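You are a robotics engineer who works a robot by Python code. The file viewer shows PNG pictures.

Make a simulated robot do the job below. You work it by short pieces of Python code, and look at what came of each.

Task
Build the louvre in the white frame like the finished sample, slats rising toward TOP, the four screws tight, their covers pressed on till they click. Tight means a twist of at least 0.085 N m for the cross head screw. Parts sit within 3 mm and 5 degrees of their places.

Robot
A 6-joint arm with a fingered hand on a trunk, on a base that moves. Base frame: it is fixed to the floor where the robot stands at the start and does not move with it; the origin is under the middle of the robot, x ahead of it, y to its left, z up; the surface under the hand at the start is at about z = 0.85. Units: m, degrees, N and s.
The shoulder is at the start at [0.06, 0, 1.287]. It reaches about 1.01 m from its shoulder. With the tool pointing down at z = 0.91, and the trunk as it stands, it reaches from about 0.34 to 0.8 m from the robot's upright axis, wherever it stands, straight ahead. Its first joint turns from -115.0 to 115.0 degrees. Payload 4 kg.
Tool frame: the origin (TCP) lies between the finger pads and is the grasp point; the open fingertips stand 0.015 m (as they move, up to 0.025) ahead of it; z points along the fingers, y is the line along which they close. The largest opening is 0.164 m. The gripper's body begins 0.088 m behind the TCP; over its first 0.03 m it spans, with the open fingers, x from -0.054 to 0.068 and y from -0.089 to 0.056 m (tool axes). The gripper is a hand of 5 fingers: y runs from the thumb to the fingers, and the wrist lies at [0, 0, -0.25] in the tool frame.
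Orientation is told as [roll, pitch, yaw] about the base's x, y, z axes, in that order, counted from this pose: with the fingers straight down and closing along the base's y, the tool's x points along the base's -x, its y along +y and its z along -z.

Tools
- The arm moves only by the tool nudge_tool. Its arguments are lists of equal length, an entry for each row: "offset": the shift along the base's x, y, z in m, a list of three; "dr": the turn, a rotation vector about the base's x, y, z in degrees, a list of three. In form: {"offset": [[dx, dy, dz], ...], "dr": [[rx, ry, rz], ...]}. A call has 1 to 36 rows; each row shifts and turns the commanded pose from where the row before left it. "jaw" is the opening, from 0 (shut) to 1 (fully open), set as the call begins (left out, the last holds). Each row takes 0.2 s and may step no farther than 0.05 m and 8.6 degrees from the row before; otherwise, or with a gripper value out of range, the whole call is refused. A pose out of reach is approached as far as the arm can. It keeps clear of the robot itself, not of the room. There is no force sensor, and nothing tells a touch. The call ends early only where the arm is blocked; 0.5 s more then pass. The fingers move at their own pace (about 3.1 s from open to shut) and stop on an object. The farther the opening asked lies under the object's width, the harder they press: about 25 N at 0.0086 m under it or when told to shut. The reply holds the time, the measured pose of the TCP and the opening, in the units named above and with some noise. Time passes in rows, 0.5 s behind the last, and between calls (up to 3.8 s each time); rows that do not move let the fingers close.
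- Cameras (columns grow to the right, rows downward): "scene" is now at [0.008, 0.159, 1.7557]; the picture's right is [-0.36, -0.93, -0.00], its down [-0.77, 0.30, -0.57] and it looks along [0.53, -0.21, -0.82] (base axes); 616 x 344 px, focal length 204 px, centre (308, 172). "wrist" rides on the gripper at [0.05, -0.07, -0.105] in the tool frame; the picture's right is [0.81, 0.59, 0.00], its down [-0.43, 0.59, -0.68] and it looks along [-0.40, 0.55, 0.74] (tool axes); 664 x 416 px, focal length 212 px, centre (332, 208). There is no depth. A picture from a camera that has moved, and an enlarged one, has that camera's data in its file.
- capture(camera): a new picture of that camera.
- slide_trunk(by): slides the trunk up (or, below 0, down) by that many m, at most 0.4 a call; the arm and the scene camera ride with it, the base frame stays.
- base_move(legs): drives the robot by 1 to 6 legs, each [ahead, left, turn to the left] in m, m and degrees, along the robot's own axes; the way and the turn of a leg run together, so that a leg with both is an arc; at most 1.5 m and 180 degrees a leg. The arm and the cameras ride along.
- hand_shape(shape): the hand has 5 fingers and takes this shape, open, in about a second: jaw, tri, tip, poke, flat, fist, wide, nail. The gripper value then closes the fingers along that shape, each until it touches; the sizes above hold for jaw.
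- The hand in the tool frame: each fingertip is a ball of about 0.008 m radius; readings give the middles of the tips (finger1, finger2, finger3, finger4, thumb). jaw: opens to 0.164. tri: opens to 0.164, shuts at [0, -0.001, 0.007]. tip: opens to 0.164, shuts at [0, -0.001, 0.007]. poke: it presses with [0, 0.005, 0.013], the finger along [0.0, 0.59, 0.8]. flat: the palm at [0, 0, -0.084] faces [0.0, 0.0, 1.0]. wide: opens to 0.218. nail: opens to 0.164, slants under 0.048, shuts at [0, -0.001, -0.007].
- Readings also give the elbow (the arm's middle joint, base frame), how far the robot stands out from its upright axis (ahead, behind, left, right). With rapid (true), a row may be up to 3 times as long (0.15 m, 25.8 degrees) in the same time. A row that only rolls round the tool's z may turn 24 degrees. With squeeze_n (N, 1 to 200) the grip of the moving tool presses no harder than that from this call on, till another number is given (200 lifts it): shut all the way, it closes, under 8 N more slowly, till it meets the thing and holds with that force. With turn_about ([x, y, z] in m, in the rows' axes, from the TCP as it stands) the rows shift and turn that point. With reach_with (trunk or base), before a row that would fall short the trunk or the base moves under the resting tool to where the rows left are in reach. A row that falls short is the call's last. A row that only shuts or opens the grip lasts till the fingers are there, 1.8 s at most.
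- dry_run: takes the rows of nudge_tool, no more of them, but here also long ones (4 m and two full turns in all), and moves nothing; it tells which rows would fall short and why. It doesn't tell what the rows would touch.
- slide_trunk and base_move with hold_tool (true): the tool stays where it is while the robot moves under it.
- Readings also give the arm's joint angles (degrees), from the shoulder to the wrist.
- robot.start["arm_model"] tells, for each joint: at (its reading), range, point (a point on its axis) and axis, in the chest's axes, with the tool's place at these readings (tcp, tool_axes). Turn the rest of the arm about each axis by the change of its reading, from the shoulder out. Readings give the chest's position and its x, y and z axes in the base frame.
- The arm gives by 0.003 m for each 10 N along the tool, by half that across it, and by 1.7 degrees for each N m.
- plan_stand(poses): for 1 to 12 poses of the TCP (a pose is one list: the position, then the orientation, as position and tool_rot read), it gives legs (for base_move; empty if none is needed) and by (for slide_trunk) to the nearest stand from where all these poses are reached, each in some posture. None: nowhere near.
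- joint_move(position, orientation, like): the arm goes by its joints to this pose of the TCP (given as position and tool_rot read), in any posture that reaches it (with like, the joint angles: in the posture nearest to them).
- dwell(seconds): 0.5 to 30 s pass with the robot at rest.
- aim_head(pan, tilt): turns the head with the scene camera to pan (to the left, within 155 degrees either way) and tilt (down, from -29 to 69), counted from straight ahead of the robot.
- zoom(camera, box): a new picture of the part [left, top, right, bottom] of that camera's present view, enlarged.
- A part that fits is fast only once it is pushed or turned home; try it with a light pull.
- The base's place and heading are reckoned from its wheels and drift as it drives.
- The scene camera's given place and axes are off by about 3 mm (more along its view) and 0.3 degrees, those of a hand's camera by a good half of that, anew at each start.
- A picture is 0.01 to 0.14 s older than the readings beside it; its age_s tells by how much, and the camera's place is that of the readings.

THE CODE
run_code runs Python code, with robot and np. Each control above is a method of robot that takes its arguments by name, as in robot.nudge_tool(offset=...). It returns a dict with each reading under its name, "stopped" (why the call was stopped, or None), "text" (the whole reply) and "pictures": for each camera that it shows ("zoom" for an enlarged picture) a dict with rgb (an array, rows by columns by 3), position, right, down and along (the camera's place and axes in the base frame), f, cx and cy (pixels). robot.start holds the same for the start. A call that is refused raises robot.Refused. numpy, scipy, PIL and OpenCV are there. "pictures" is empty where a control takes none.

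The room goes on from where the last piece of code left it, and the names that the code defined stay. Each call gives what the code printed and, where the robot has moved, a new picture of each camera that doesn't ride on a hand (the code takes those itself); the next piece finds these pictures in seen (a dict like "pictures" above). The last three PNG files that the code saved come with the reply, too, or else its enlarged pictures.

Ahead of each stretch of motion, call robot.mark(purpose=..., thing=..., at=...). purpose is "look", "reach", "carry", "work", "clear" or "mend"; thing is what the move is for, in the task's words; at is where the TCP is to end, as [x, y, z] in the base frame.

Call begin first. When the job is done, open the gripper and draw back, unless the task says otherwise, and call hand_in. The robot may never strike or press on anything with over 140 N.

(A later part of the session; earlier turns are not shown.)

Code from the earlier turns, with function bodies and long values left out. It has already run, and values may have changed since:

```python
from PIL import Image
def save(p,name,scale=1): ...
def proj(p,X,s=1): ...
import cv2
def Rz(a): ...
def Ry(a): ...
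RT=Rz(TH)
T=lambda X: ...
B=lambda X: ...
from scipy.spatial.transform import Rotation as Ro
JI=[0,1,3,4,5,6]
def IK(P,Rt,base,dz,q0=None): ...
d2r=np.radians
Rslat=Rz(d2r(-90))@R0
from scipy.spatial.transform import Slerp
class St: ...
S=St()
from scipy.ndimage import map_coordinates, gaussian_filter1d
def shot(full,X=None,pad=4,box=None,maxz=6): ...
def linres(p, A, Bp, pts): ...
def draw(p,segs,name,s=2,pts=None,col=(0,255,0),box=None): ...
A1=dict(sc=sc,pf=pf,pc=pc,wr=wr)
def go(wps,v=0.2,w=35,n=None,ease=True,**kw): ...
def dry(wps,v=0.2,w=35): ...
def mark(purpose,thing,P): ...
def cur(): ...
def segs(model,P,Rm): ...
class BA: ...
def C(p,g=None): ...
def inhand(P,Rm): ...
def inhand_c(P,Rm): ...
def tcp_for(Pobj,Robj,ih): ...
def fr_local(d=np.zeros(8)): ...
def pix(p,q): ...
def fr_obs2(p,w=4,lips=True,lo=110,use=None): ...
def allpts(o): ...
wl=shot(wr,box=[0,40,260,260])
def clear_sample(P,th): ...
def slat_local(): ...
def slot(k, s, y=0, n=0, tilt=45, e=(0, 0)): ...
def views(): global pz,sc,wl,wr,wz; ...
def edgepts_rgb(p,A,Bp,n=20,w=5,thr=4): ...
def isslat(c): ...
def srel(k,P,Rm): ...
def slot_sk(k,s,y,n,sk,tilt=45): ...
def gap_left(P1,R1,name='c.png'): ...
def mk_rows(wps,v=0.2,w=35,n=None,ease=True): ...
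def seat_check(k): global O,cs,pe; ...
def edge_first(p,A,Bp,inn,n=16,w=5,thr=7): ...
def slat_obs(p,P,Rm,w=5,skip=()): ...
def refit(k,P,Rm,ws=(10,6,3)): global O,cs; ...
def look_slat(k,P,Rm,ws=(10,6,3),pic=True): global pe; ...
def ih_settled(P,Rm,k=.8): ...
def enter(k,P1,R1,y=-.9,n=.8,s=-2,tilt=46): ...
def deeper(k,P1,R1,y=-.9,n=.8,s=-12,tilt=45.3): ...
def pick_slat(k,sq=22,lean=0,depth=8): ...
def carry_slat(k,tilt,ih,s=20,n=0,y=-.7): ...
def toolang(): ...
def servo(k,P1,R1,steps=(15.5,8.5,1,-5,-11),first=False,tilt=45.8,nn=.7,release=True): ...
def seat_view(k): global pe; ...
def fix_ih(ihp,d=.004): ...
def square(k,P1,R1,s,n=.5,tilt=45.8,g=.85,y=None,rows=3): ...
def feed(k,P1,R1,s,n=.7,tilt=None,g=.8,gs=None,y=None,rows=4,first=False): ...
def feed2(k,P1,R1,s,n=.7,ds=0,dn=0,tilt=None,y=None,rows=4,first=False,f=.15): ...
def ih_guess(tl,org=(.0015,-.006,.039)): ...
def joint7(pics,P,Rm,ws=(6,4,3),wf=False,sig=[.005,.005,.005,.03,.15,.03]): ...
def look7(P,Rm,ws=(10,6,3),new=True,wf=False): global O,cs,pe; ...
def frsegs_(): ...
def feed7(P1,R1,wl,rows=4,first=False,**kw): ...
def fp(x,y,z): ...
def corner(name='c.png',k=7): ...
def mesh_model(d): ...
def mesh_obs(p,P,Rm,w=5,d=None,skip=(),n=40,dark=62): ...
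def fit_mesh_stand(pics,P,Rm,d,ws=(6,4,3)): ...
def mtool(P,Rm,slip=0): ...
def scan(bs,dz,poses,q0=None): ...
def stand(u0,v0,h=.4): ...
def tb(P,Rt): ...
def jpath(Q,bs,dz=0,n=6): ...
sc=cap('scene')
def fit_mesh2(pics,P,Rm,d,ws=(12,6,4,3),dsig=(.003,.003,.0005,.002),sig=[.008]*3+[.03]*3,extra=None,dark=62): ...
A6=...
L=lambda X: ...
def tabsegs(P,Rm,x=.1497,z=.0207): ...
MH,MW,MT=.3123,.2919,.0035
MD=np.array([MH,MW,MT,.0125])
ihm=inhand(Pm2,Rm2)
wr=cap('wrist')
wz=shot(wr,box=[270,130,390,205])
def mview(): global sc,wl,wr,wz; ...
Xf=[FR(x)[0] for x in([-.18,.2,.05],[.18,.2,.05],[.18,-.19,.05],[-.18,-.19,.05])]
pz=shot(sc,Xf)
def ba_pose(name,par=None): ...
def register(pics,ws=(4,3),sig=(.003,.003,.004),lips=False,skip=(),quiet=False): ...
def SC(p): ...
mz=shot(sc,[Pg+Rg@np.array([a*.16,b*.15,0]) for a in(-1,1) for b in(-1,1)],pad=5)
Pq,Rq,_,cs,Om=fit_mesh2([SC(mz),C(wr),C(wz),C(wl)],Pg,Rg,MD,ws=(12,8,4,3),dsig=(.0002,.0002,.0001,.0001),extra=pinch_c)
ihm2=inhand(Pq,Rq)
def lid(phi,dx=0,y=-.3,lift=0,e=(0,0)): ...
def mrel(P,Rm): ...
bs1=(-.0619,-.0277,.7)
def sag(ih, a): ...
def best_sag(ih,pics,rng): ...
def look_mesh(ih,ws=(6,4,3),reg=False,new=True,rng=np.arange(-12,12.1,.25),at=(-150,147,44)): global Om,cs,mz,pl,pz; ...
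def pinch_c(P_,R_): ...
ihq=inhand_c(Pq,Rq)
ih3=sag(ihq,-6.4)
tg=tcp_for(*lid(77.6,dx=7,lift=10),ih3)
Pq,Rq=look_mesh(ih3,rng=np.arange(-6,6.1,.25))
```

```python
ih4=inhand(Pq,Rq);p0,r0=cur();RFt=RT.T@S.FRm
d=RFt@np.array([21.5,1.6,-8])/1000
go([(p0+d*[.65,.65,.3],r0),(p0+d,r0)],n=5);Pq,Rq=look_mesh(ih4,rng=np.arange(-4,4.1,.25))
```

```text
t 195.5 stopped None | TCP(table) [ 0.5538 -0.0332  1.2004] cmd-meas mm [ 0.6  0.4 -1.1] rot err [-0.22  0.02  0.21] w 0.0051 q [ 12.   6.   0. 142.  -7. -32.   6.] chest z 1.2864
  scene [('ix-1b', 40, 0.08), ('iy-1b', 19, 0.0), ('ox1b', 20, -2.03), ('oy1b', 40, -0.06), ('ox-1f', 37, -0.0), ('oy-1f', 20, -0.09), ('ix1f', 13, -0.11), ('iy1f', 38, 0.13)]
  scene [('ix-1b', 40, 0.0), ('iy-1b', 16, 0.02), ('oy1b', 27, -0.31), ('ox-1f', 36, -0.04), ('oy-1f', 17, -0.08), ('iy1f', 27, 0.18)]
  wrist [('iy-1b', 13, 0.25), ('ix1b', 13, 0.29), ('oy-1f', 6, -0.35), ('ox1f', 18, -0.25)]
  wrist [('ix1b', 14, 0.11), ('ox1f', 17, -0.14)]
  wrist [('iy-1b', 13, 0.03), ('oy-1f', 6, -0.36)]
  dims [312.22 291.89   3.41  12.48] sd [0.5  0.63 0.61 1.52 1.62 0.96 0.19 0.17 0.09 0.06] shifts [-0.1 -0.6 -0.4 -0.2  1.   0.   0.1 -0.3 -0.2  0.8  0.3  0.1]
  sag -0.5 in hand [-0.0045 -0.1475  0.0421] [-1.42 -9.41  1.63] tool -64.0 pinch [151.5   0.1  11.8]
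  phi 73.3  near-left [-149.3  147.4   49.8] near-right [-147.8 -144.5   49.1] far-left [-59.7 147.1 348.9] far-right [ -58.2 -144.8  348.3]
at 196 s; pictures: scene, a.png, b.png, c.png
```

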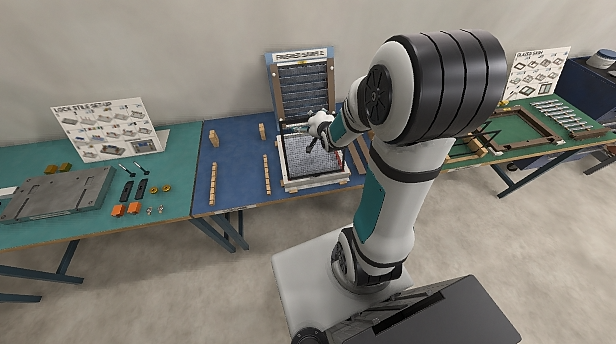

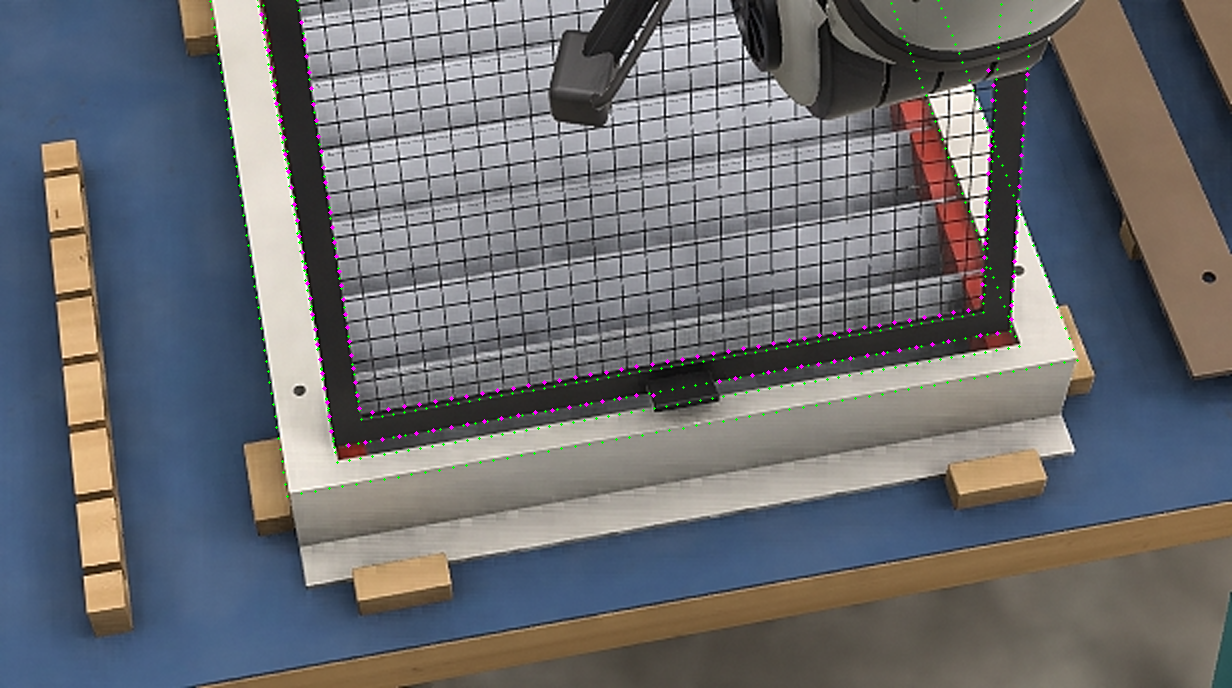

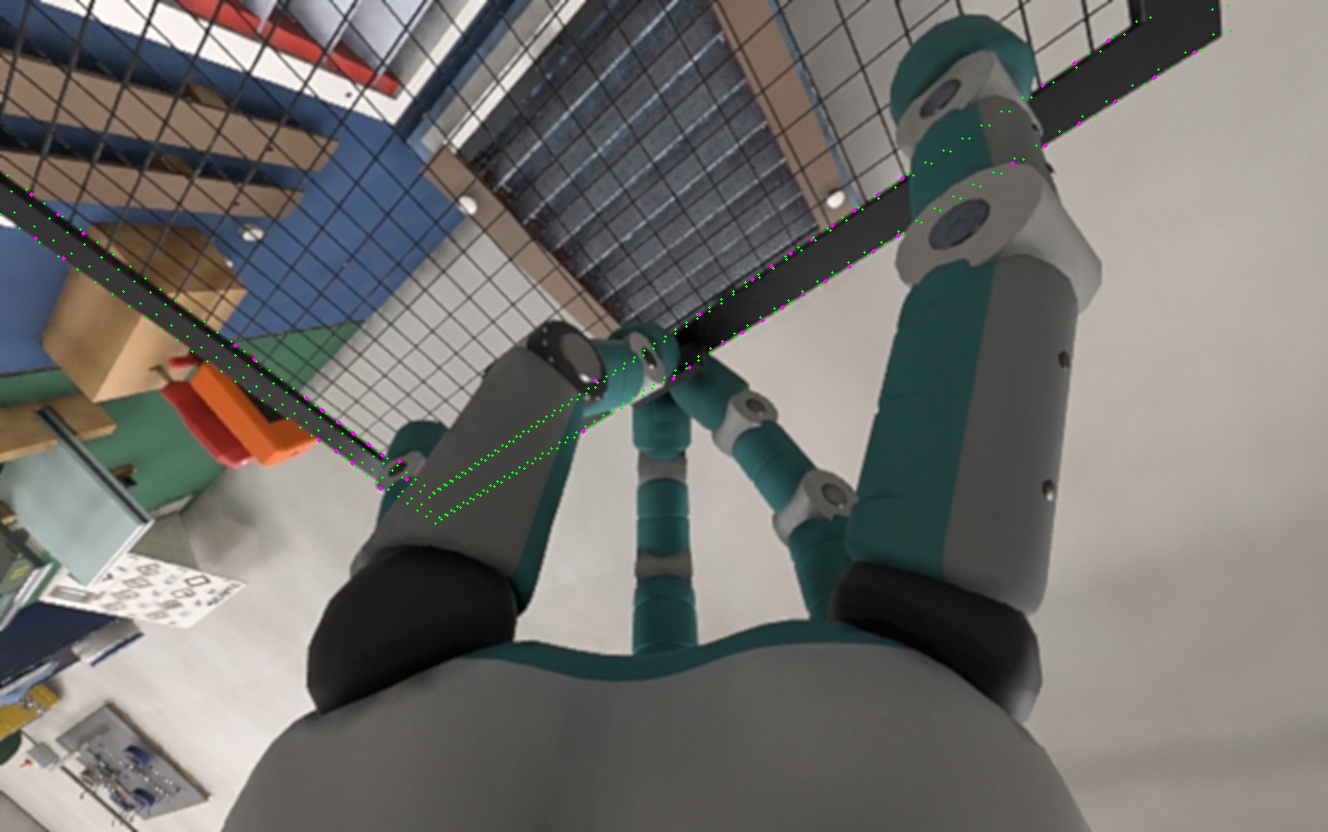

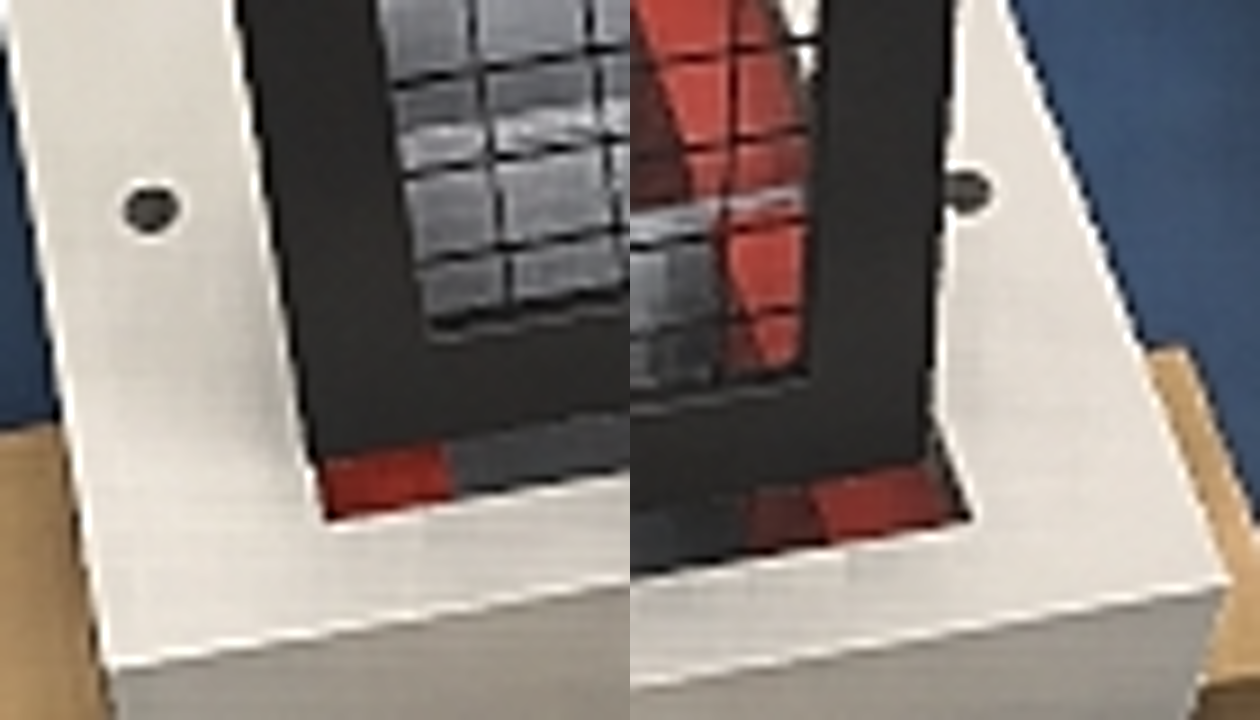

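```python
ih4=inhand(Pq,Rq);Pq,Rq=look_mesh(ih4,rng=np.arange(-2,2.1,.25))
yc=(S.mr[1][1]+S.mr[2][1])/2;zc=(S.mr[1][2]+S.mr[2][2])/2;print(yc,zc)
p0,r0=cur();d=RFt@np.array([-2.5,(-.1-yc)*.9,42.0-zc])/1000
go([(p0+d*[.5,1,.15],r0),(p0+d,r0)],n=5);Pq,Rq=look_mesh(ih4,rng=np.arange(-4,4.1,.25))
```

```text
scene [('ix-1b', 40, 0.03), ('iy-1b', 19, -0.02), ('ox1b', 20, -2.05), ('oy1b', 40, -0.11), ('ox-1f', 37, -0.04), ('oy-1f', 19, -0.13), ('ix1f', 14, -0.1), ('iy1f', 37, 0.09)]
  scene [('ix-1b', 40, 0.02), ('iy-1b', 16, 0.06), ('oy1b', 27, -0.26), ('ox-1f', 36, -0.02), ('oy-1f', 17, -0.04), ('iy1f', 27, 0.23)]
  wrist [('iy-1b', 13, 0.23), ('ix1b', 13, 0.31), ('oy-1f', 6, -0.37), ('ox1f', 18, -0.26)]
  wrist [('ix1b', 14, 0.1), ('ox1f', 17, -0.16)]
  wrist [('iy-1b', 14, 0.01), ('oy-1f', 4, -0.39)]
  dims [312.22 291.88   3.41  12.48] sd [0.5  0.63 0.61 1.52 1.64 0.95 0.19 0.17 0.09 0.06] shifts [-0.1 -0.6 -0.4 -0.2  1.  -0.1  0.1 -0.3 -0.2  0.8  0.3  0.1]
  sag 0.5 in hand [-0.0045 -0.1476  0.0421] [-1.44 -9.42  1.63] tool -64.0 pinch [151.5  -0.   11.7]
  phi 73.3  near-left [-149.3  147.4   49.7] near-right [-147.9 -144.5   49.1] far-left [-59.7 147.2 348.9] far-right [ -58.3 -144.7  348.3]
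1.4427434206918264 49.42298539548223
t 196.6 stopped None | TCP(table) [ 0.551  -0.0359  1.1942] cmd-meas mm [ 0.9  1.8 -2.3] rot err [-0.22  0.12  0.21] w 0.0051 q [ 12.   7.   0. 142.  -7. -34.   6.] chest z 1.2865
  scene [('ix-1b', 39, -0.1), ('iy-1b', 19, 0.01), ('ox1b', 21, -0.91), ('oy1b', 21, -1.7), ('ox-1f', 37, 0.4), ('oy-1f', 20, 0.06), ('ix1f', 17, 0.01), ('iy1f', 40, 0.06)]
  scene [('ix-1b', 40, -0.27), ('iy-1b', 17, -0.04), ('oy1b', 10, -1.41), ('ox-1f', 36, 0.58), ('oy-1f', 16, 0.17), ('iy1f', 28, 0.05)]
  wrist [('iy-1b', 13, 0.13), ('ix1b', 18, -0.78), ('oy-1f', 6, -0.17), ('ox1f', 20, -0.2)]
  wrist [('ix1b', 13, 0.27), ('ox1f', 17, 0.03)]
  wrist [('iy-1b', 12, -0.31), ('oy-1f', 5, -0.56)]
  dims [312.14 292.     3.35  12.36] sd [0.5  0.63 0.62 1.7  1.67 1.01 0.19 0.17 0.09 0.07] shifts [-0.5 -0.3 -0.3 -2.6  0.2 -0.2 -0.  -0.4 -0.2  0.7 -0.2 -0.1]
  sag -0.25 in hand [-0.0033 -0.1482  0.0424] [-1.6  -9.23  1.77] tool -64.1 pinch [152.1  -1.6  12.4]
  phi 73.2  near-left [-151.9  145.4   42.5] near-right [-151.  -146.5   42.8] far-left [-61.8 146.1 341.5] far-right [ -60.9 -145.8  341.8]
at 197 s; pictures: scene, a.png, b.png, c.png
```

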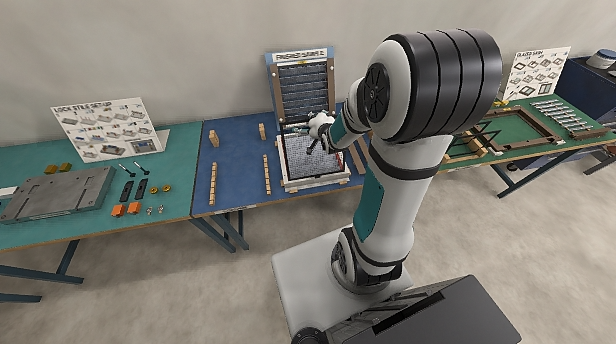

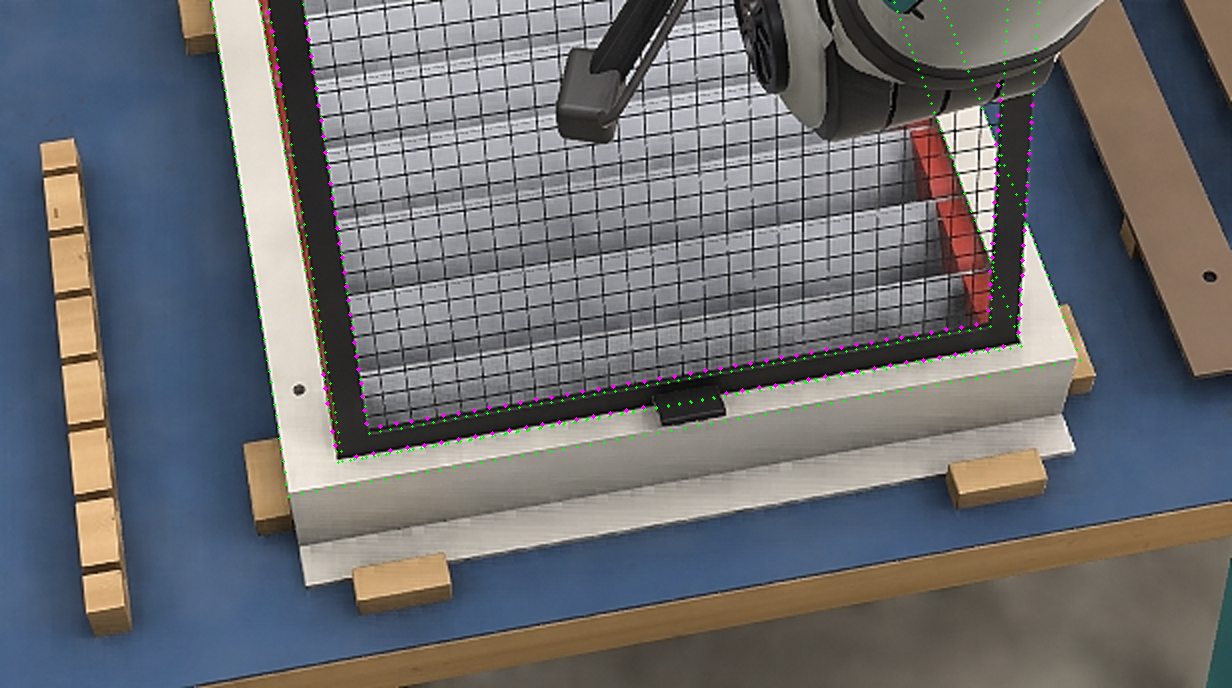

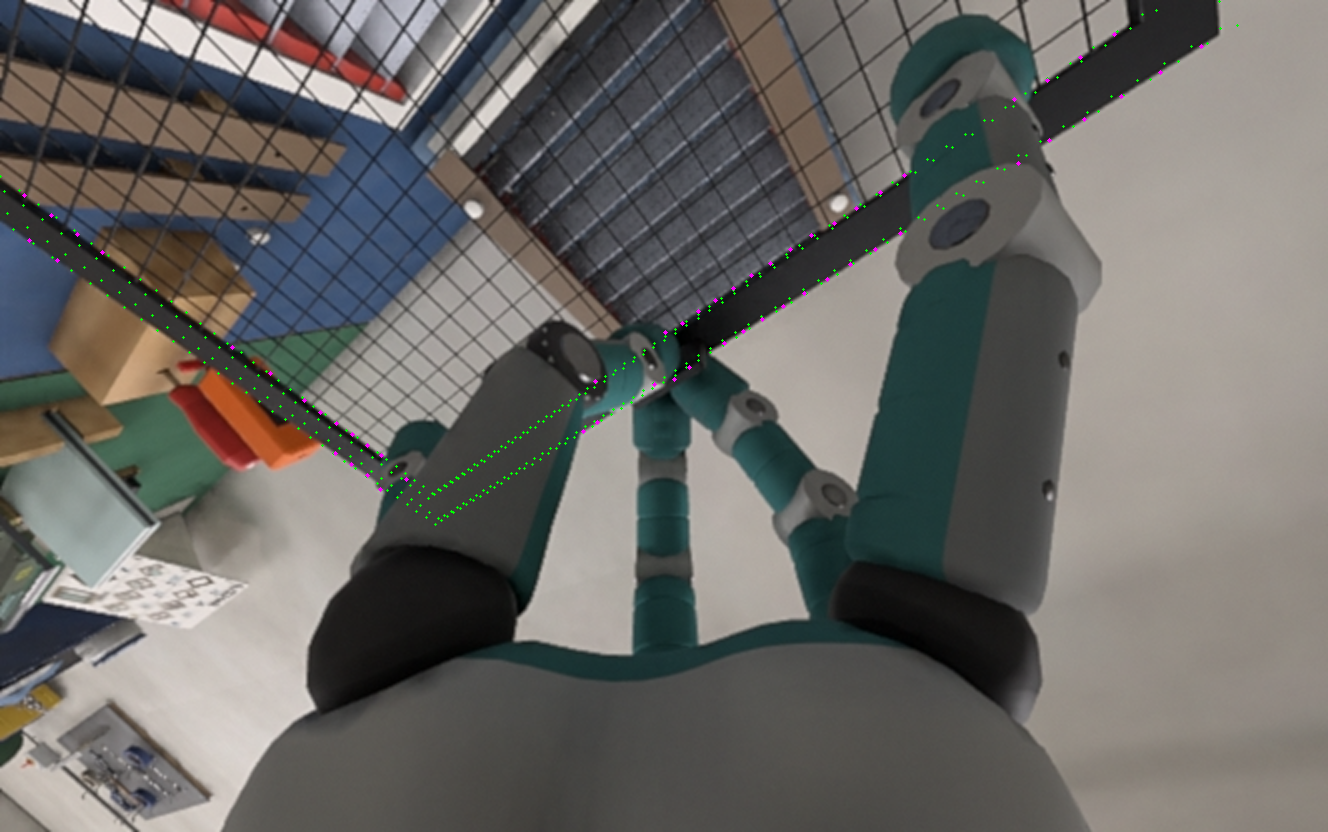

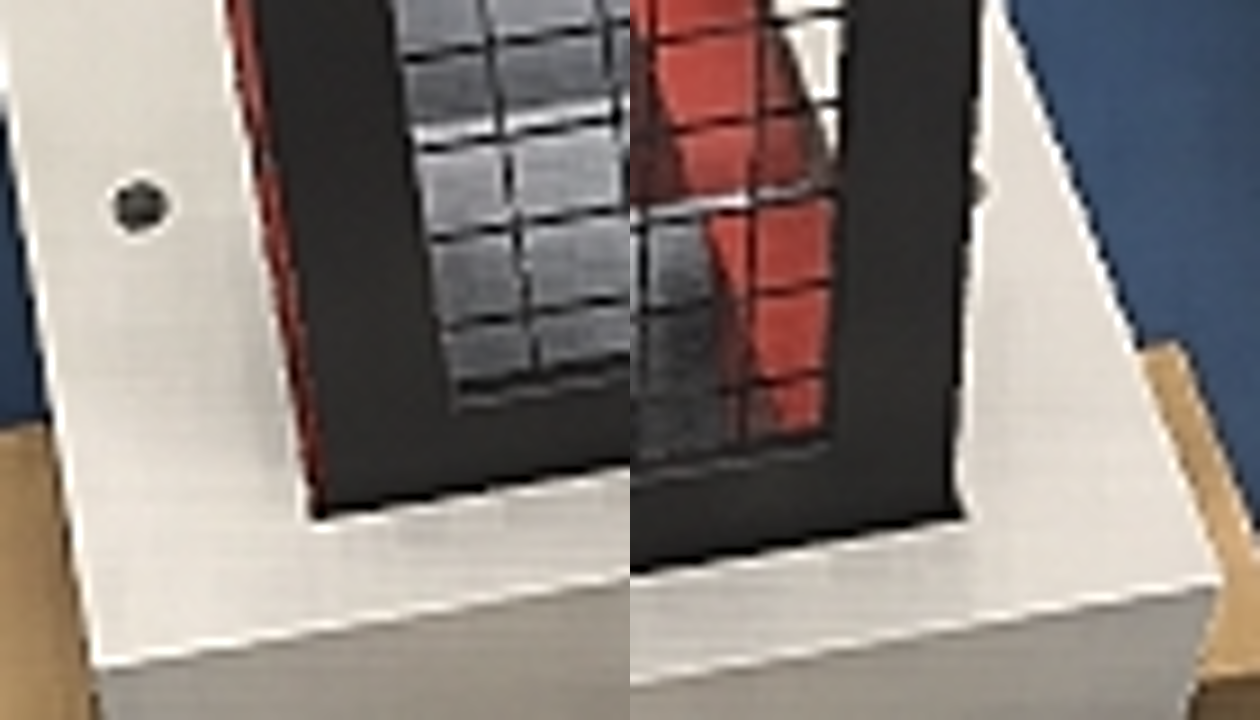

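```python
PV=np.array([.1515,-.0006,.0125]);j1p=T(np.array([bs1[0]+.059*np.cos(d2r(.7)),bs1[1]+.059*np.sin(d2r(.7)),0]))
p0,r0=cur();Rm_now=RT.T@lid(73.2)[1];Rrel=(Rm_now@Ry(d2r(9.1))@Rslat).T@r0;rv0=Ro.from_matrix(Rrel).as_rotvec();print(np.degrees(rv0))
def arc_pose(phi,dx,slip,rad=-1.8,y=-.1,k=0,lift=0):
    P,Rm=lid(phi,dx=dx,y=y,lift=lift);X=T(P+Rm@(PV+[rad/1000,0,0]));be=np.arctan2(X[1]-j1p[1],X[0]-j1p[0])
    Rin=Rz(be)@Ry(d2r(slip-phi))@Rslat@Rz(rv0[2]);Rold=RT.T@Rm@Ry(d2r(slip))@Rslat@Rrel
    Rt=Slerp([0,1],Ro.from_matrix([Rin,Rold]))(k).as_matrix();return X-Rt[:,2]*.006,Rt
print(p0,arc_pose(73.2,2.3,9.1,k=1)[0])
phis=np.array([68,62,55,48,41,34,27,20,14,8.])
W_=[arc_pose(f,np.interp(f,[45,73],[.2,2.3]),np.interp(f,[8,73],[-8,9.1]),k=np.interp(f,[48,73],[0,1])) for f in phis]
q=np.array(S.r['joint angles'])
for p,r in W_+[arc_pose(0,.2,-9)]:
    e,q=IK(B(p),RT@r,bs1,0,q);print(p.round(4),round(e*1000,1),q[JI].round(1))
dry(W_,v=.12,w=28)
```

```text
[0.1382 1.833  1.0918]
[ 0.5518 -0.0342  1.1919] [ 0.5503 -0.0351  1.1915]
[ 0.5766 -0.0352  1.1837] 0.0 [ 12.3  11.1 136.   -6.5 -27.3   6. ]
[ 0.6058 -0.0353  1.1717] 0.0 [ 11.8  15.2 129.1  -5.7 -20.    5.8]
[ 0.638  -0.0354  1.154 ] 0.0 [ 11.3  20.6 120.8  -4.5 -12.    5.2]
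[ 0.6677 -0.0355  1.1323] 0.0 [ 10.9  26.5 112.3  -0.7  -4.2   1.7]
[ 0.6948 -0.0357  1.1071] 0.0 [ 10.9  32.8 103.5   0.7   3.4   0.3]
[ 0.7189 -0.0358  1.0787] 0.0 [10.9 39.5 94.3  0.2 11.   0.9]
[ 0.7392 -0.0359  1.0476] 0.0 [10.9 46.6 84.7  0.1 18.7  1. ]
[ 0.7556 -0.036   1.0142] 0.0 [10.9 54.1 74.5  0.1 26.6  1. ]
[ 0.7663 -0.0361  0.9842] 0.0 [10.9 61.  65.   0.  33.6  1. ]
[ 0.7738 -0.0361  0.9531] 0.0 [10.9 68.6 54.4  0.  41.1  1. ]
[ 0.7787 -0.0361  0.9109] 0.0 [10.9 82.8 32.1  0.  56.1  1. ]
18 every row is in reach
fingertips at the last pose, as now bent (base frame): [[0.748, -0.071, 0.942], [0.764, -0.159, 0.951], [0.762, -0.172, 0.952], [0.713, -0.246, 0.941], [0.75, -0.162, 0.946]]
at 197 s; pictures: scene
```

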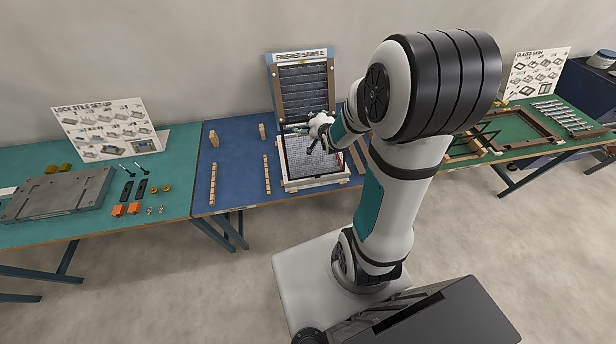

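```python
W_=[arc_pose(f,np.interp(f,[45,73],[.2,2.3]),np.interp(f,[8,73],[-8,9.1]),k=np.interp(f,[48,73],[0,1]),rad=np.interp(f,[8,20,62,73],[-1.6,-1.1,-1.1,-1.6])) for f in phis]
mark('carry','mesh lowered into the frame',arc_pose(0,.2,-9)[0])
go(W_,v=.095,w=24)
_mo=mesh_obs
def mesh_obs(p,P,Rm,w=5,d=None,skip=(),**kw): return _mo(p,P,Rm,w,d,skip=tuple(skip)+S.mskip,**kw)
S.mskip=('ox-1',)
Pq,Rq=look_mesh(inhand(*lid(8,dx=.3)),rng=np.arange(-1.5,1.6,.25));print(S.r['fingertips'])
```

```text
t 201.1 stopped None | TCP(table) [ 0.7743 -0.0371  0.955 ] cmd-meas mm [-0.3  1.  -1.8] rot err [0.01 0.3  0.03] w 0.0052 q [10. 67.  0. 57.  0. 40.  1.] chest z 1.2881
  scene [('oy1b', 40, -2.15), ('ix1b', 25, -0.05), ('ix-1f', 27, -0.01), ('ox1f', 8, -1.63), ('iy1f', 38, 0.11)]
  scene [('oy1b', 29, -2.56), ('ix-1f', 28, 0.01), ('iy1f', 30, 0.12)]
  wrist [('iy-1b', 6, -1.2), ('ix1b', 17, 0.1), ('oy-1f', 5, 2.72), ('ox1f', 17, 2.52)]
  wrist [('ix1b', 15, -0.02), ('ox1f', 6, -0.06)]
  wrist [('iy-1b', 5, -0.05)]
  dims [312.3  291.89   3.5   12.6 ] sd [0.64 0.75 1.03 2.91 2.94 1.32 0.2  0.2  0.09 0.08] shifts [-0.5 -0.4 -0.2  0.8 -1.   0.  -0.  -0.2 -0.   0.7 -0.2 -0.1]
  sag -1.5 in hand [-0.0027 -0.1492  0.0003] [-0.04  8.19  1.62] tool -16.3 pinch [148.5  -1.2  15.8]
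  phi 8.0  near-left [-154.3  145.3   41. ] near-right [-154.  -146.6   40.6] far-left [154.9 145.5  84.6] far-right [ 155.2 -146.4   84.3]
[[0.0887, -0.0293, 0.0058], [0.0061, 0.0086, 0.0067], [-0.0082, 0.0085, 0.0053], [-0.0889, -0.0285, 0.005], [0.0008, -0.0065, 0.0051]]
at 201 s; pictures: scene, a.png, b.png, c.png
```

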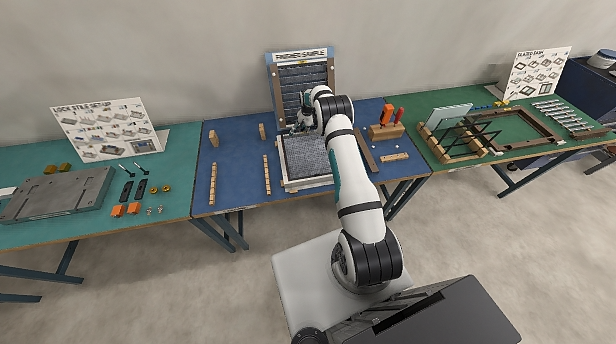

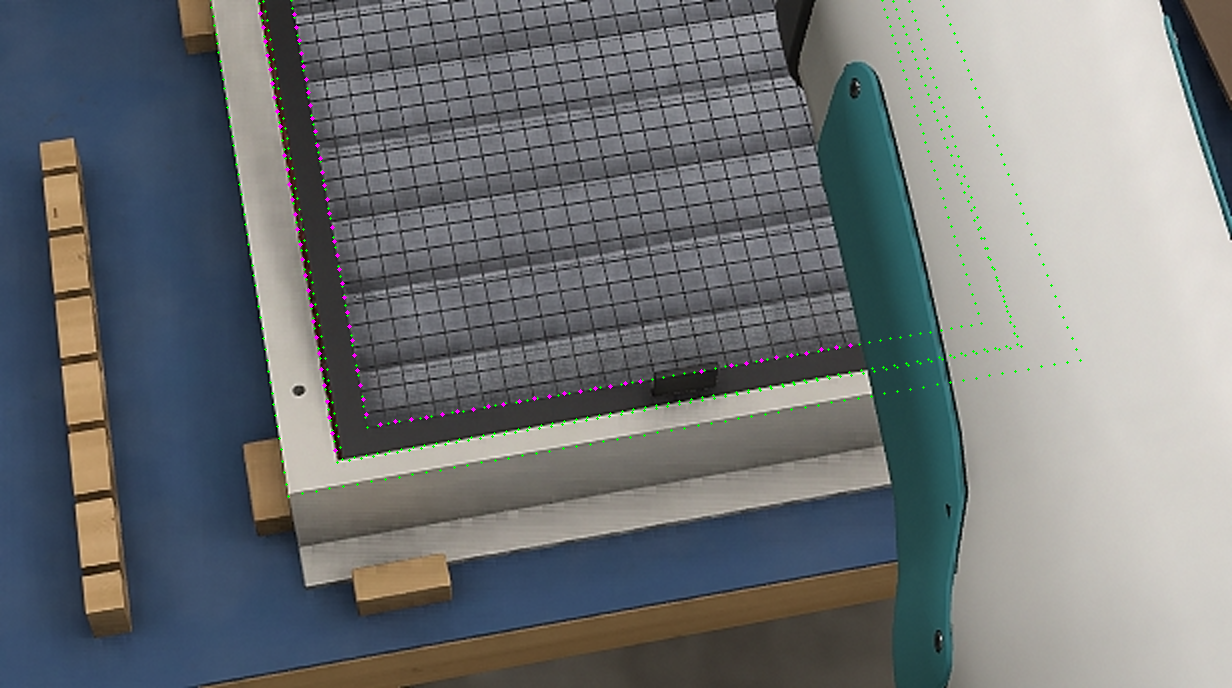

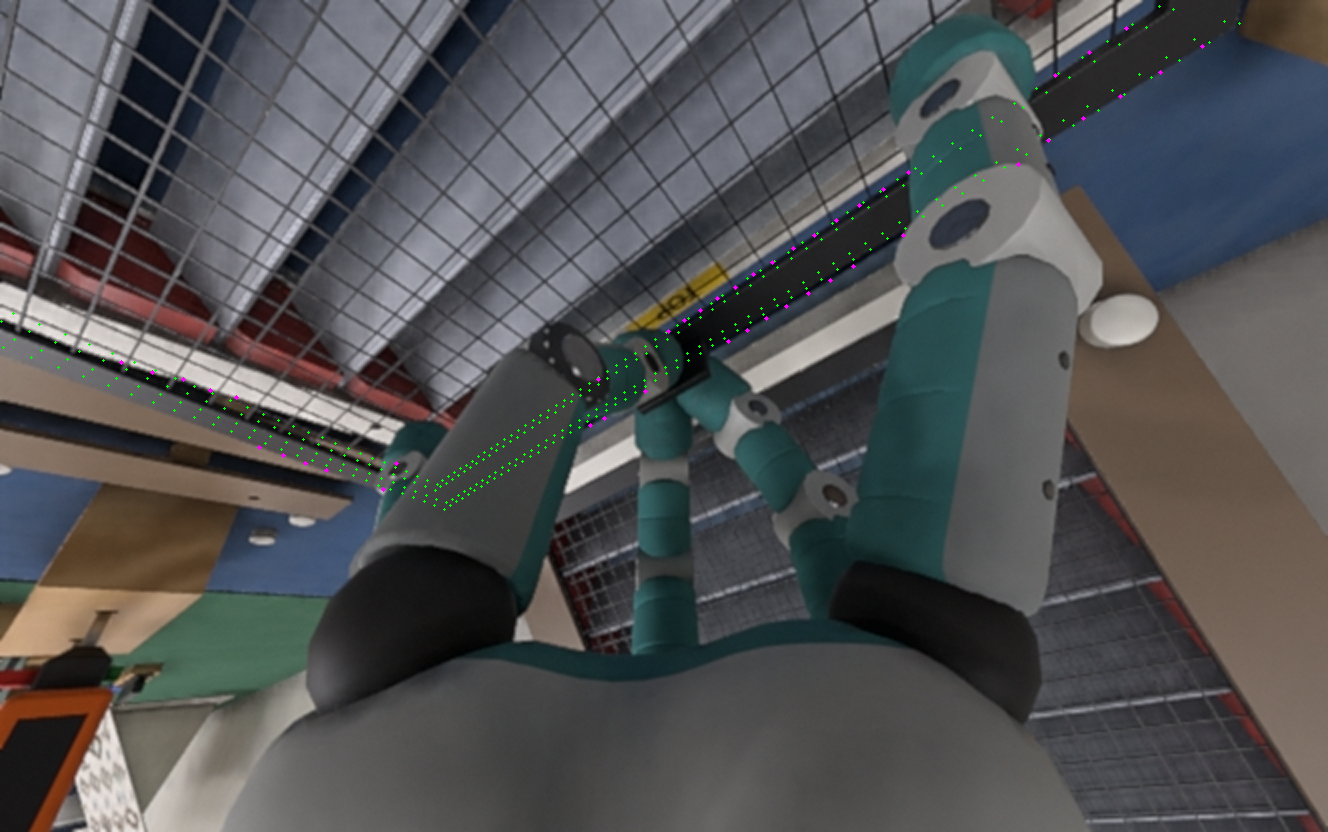

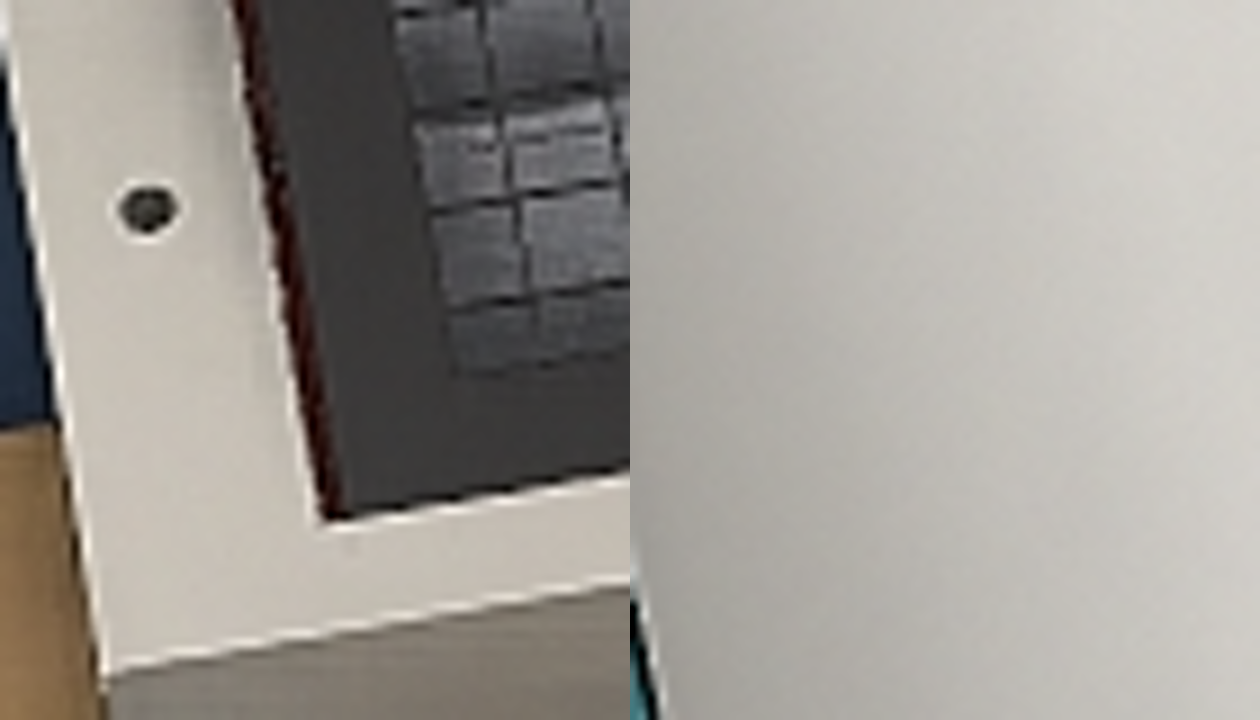

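```python
def mesh_obs(p,P,Rm,w=5,d=None,skip=(),**kw): return _mo(p,P,Rm,w,d,skip=tuple(skip)+(S.mskip if p['cam']=='scene' else S.wskip),**kw)
S.mskip=('ox-1','oy1');S.wskip=('ix1','iy-1')
def on_combs(P_,R_): return np.r_[pinch_c(P_,R_)*.5,[((P_+R_@np.array([-MH/2,s*.14,0]))[2]-S.FP[2]-.0422)/.0002 for s in(-1,1)]]
pf=shot(sc,[fp(120,60,60)],pad=1)
Pq,Rq,_,cs,Om=fit_mesh2([SC(pf),SC(pl),C(wr),C(wz),C(wl)],*lid(8.5,dx=1.5),MD,ws=(6,4,3),dsig=(.0002,.0002,.0001,.0001),extra=on_combs)
S.mr=mrel(Pq,Rq);print((Rq.T@(S.P+S.R[:,2]*.006-Pq)*1000).round(1))
draw(cs[0],segs(mesh_model(MD)[8:],Pq,Rq)+frsegs_(),'a.png',pts=allpts([Om[0]]));draw(cs[3],segs(mesh_model(MD),Pq,Rq)+frsegs_(),'b.png',pts=allpts([Om[3]]))
MF=fr_local(BA.par['fdim'])
for c in cs: print([(j,len(q),round(float(np.median(linres(c,S.FP+S.FRm@MF[j][1],S.FP+S.FRm@MF[j][2],q))),2)) for j,q in fr_obs2(c,w=4,lips=False)])
```

```text
scene [('ix1b', 21, -0.09), ('ox1f', 6, -1.01), ('iy1f', 29, -0.05)]
  scene [('ix-1f', 30, 0.02), ('iy1f', 30, 0.02)]
  wrist [('oy-1f', 6, -0.05), ('ox1f', 15, -0.05)]
  wrist [('ox1f', 11, 0.07)]
  wrist [('oy-1f', 4, 0.05)]
  dims [312.28 291.9    3.52  12.53] sd [0.61 0.74 0.29 1.01 1.68 1.31 0.2  0.2  0.1  0.1 ] shifts [-0.5 -0.9 -0.1  1.6 -0.9 -0.  -0.  -0.4 -0.1  1.5 -0.2 -0. ]
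  phi 8.0  near-left [-153.9  145.    42.2] near-right [-153.7 -146.9   42.2] far-left [155.3 145.1  85.7] far-right [ 155.5 -146.8   85.7]
[148.   -0.9  14.6]
[(5, 18, 2.28), (6, 24, -0.21)]
[(3, 32, -2.24), (6, 33, -0.27), (7, 37, -2.39)]
[(1, 7, 0.09), (4, 4, 0.21), (5, 13, 0.94)]
[(1, 8, 0.95), (5, 13, 1.58)]
[(0, 7, 0.22), (4, 9, -0.08)]
at 201 s; pictures: a.png, b.png
```

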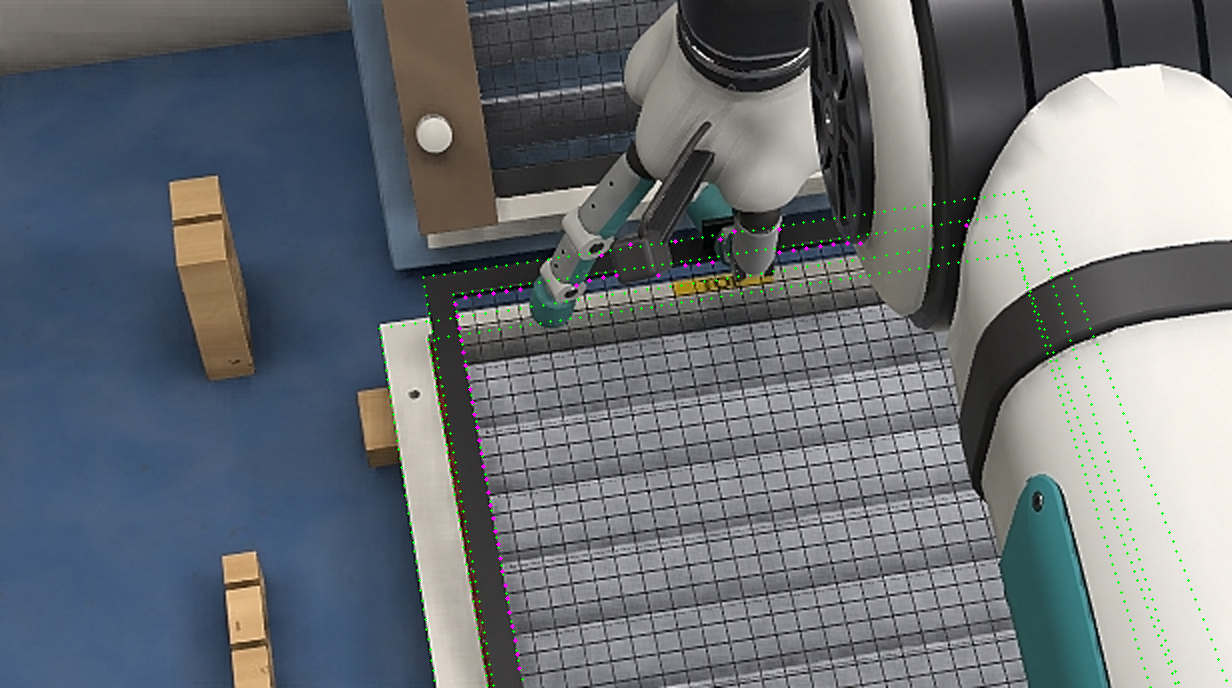

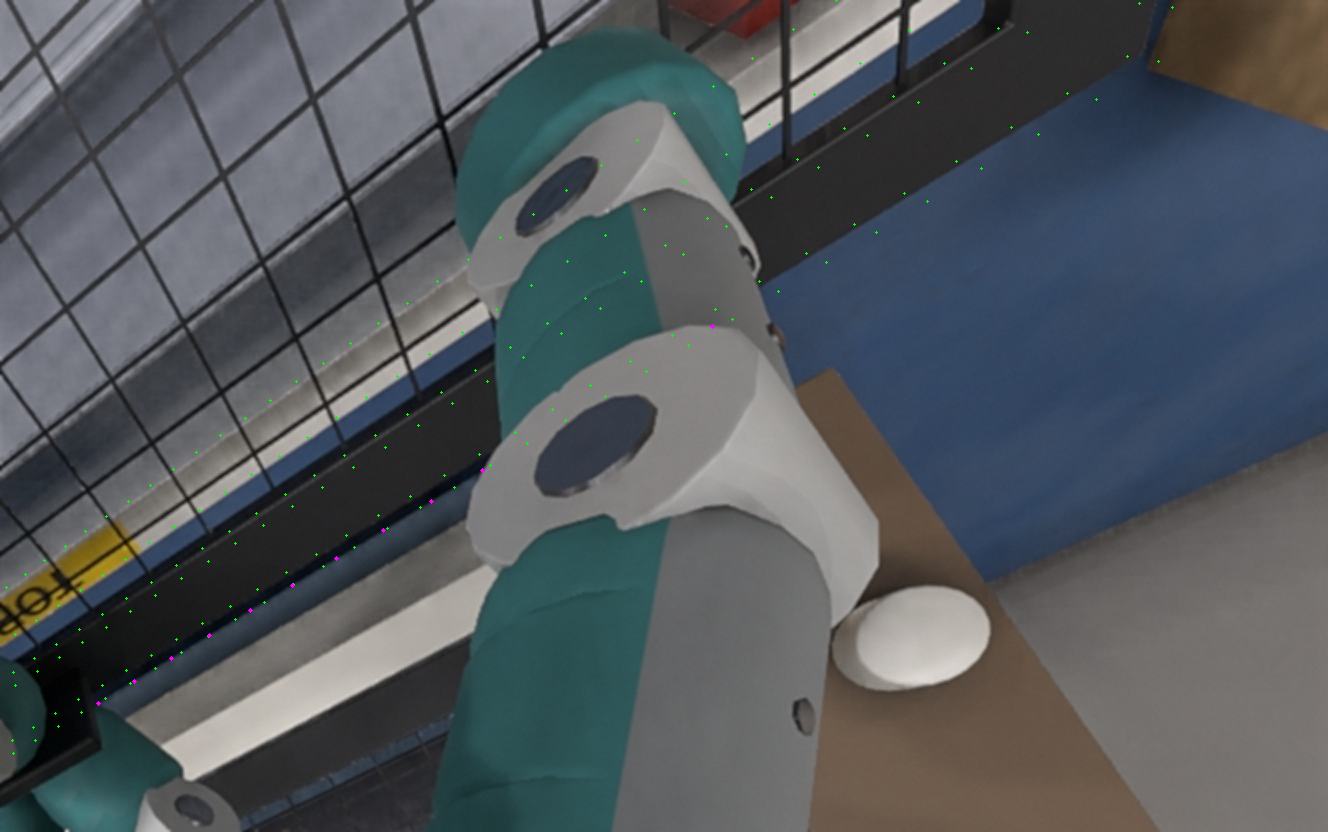

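```python
go([arc_pose(4,.2,-8.5,rad=-1.7,y=.1),arc_pose(0,.2,-9,rad=-1.8,y=.1)],n=6)
mview();pf=shot(sc,[fp(120,60,46)],pad=1);pl=shot(sc,[fp(-120,60,44)],pad=1)
Pq,Rq=lid(0,dx=1);draw(SC(pf),[],'a.png');draw(C(wr),segs(mesh_model(MD)[8:],Pq,Rq),'b.png');save(wz,'c.png',2)
```

```text
t 202.8 stopped None | TCP(table) [ 0.7787 -0.0373  0.9128] cmd-meas mm [ 0.   1.3 -1.9] rot err [ 0.08  0.4  -0.08] w 0.0055 q [10. 80.  0. 37.  0. 54.  1.] chest z 1.2882
at 203 s; pictures: scene, a.png, b.png, c.png
```

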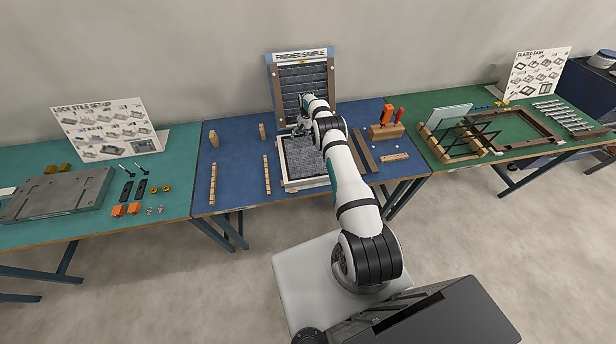

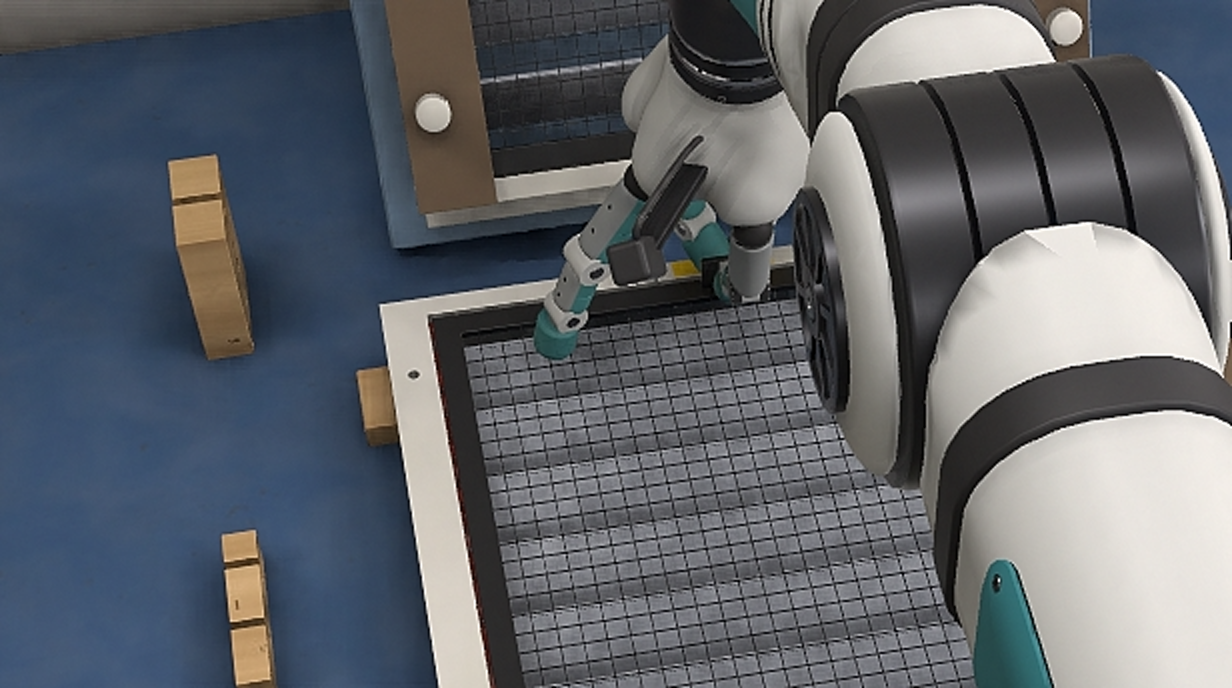

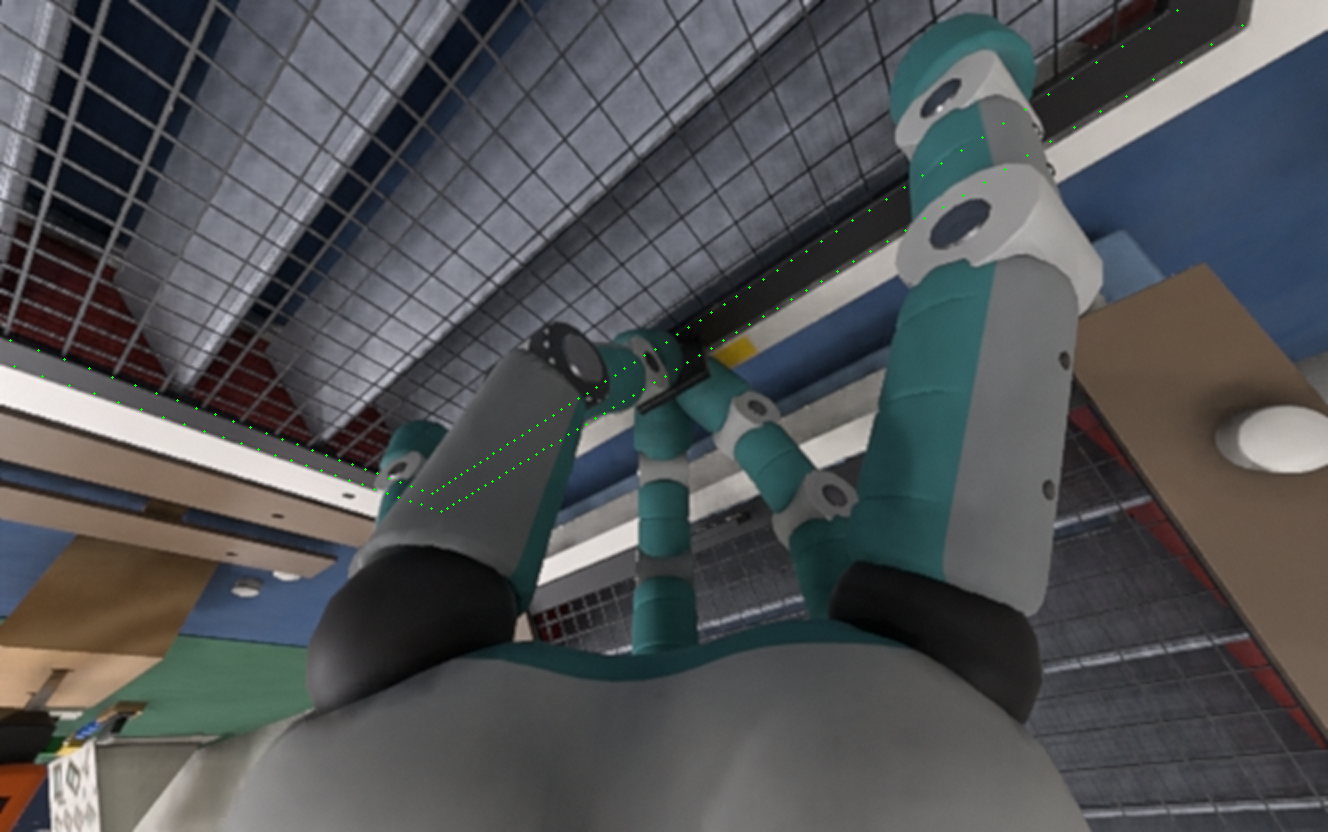

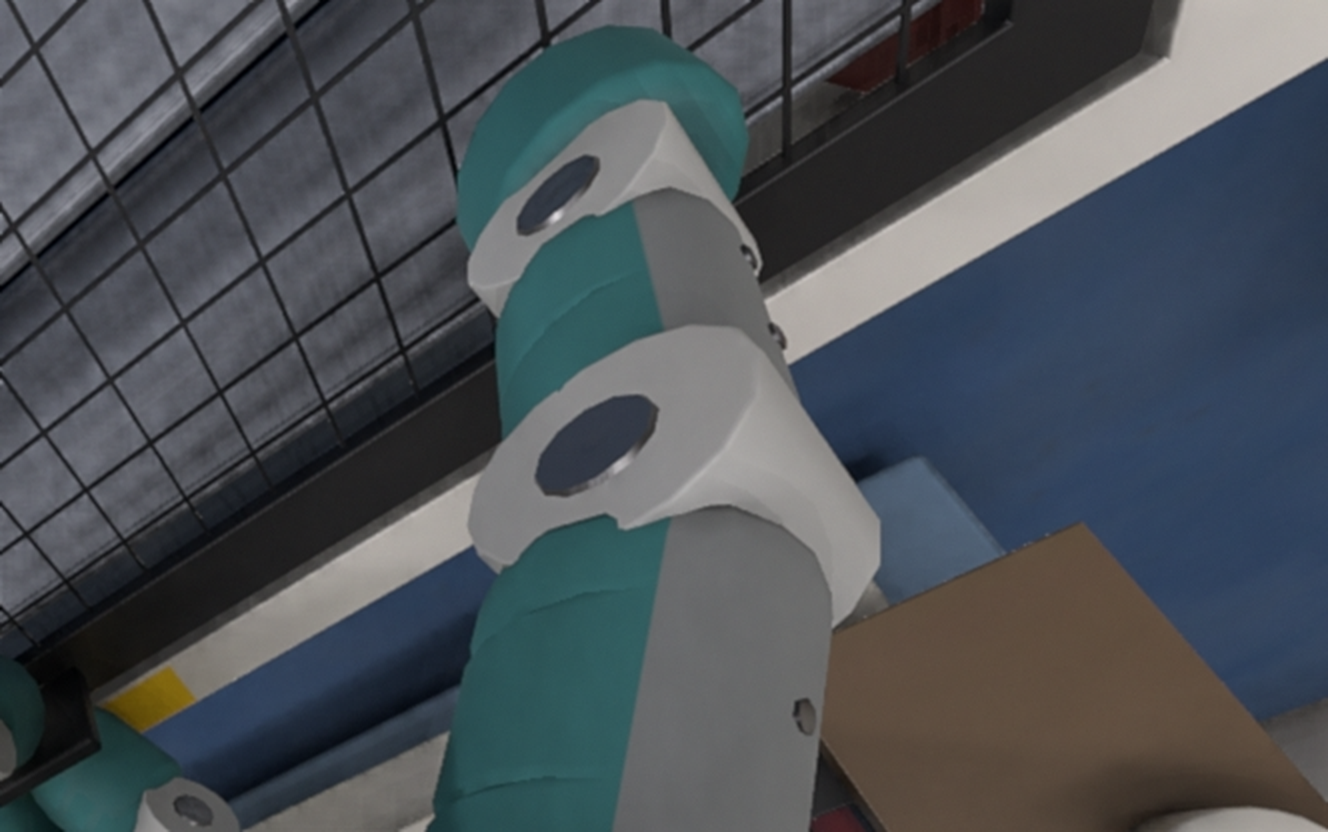

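```python
A7=dict(sc=sc,dr=shot(sc,box=[340,92,443,150]),wr=wr)
save(A6['dr'],'a.png',2);save(A7['dr'],'b.png',2);save(A1['drv'],'c.png',2)
```

```text
at 203 s; pictures: a.png, b.png, c.png
```

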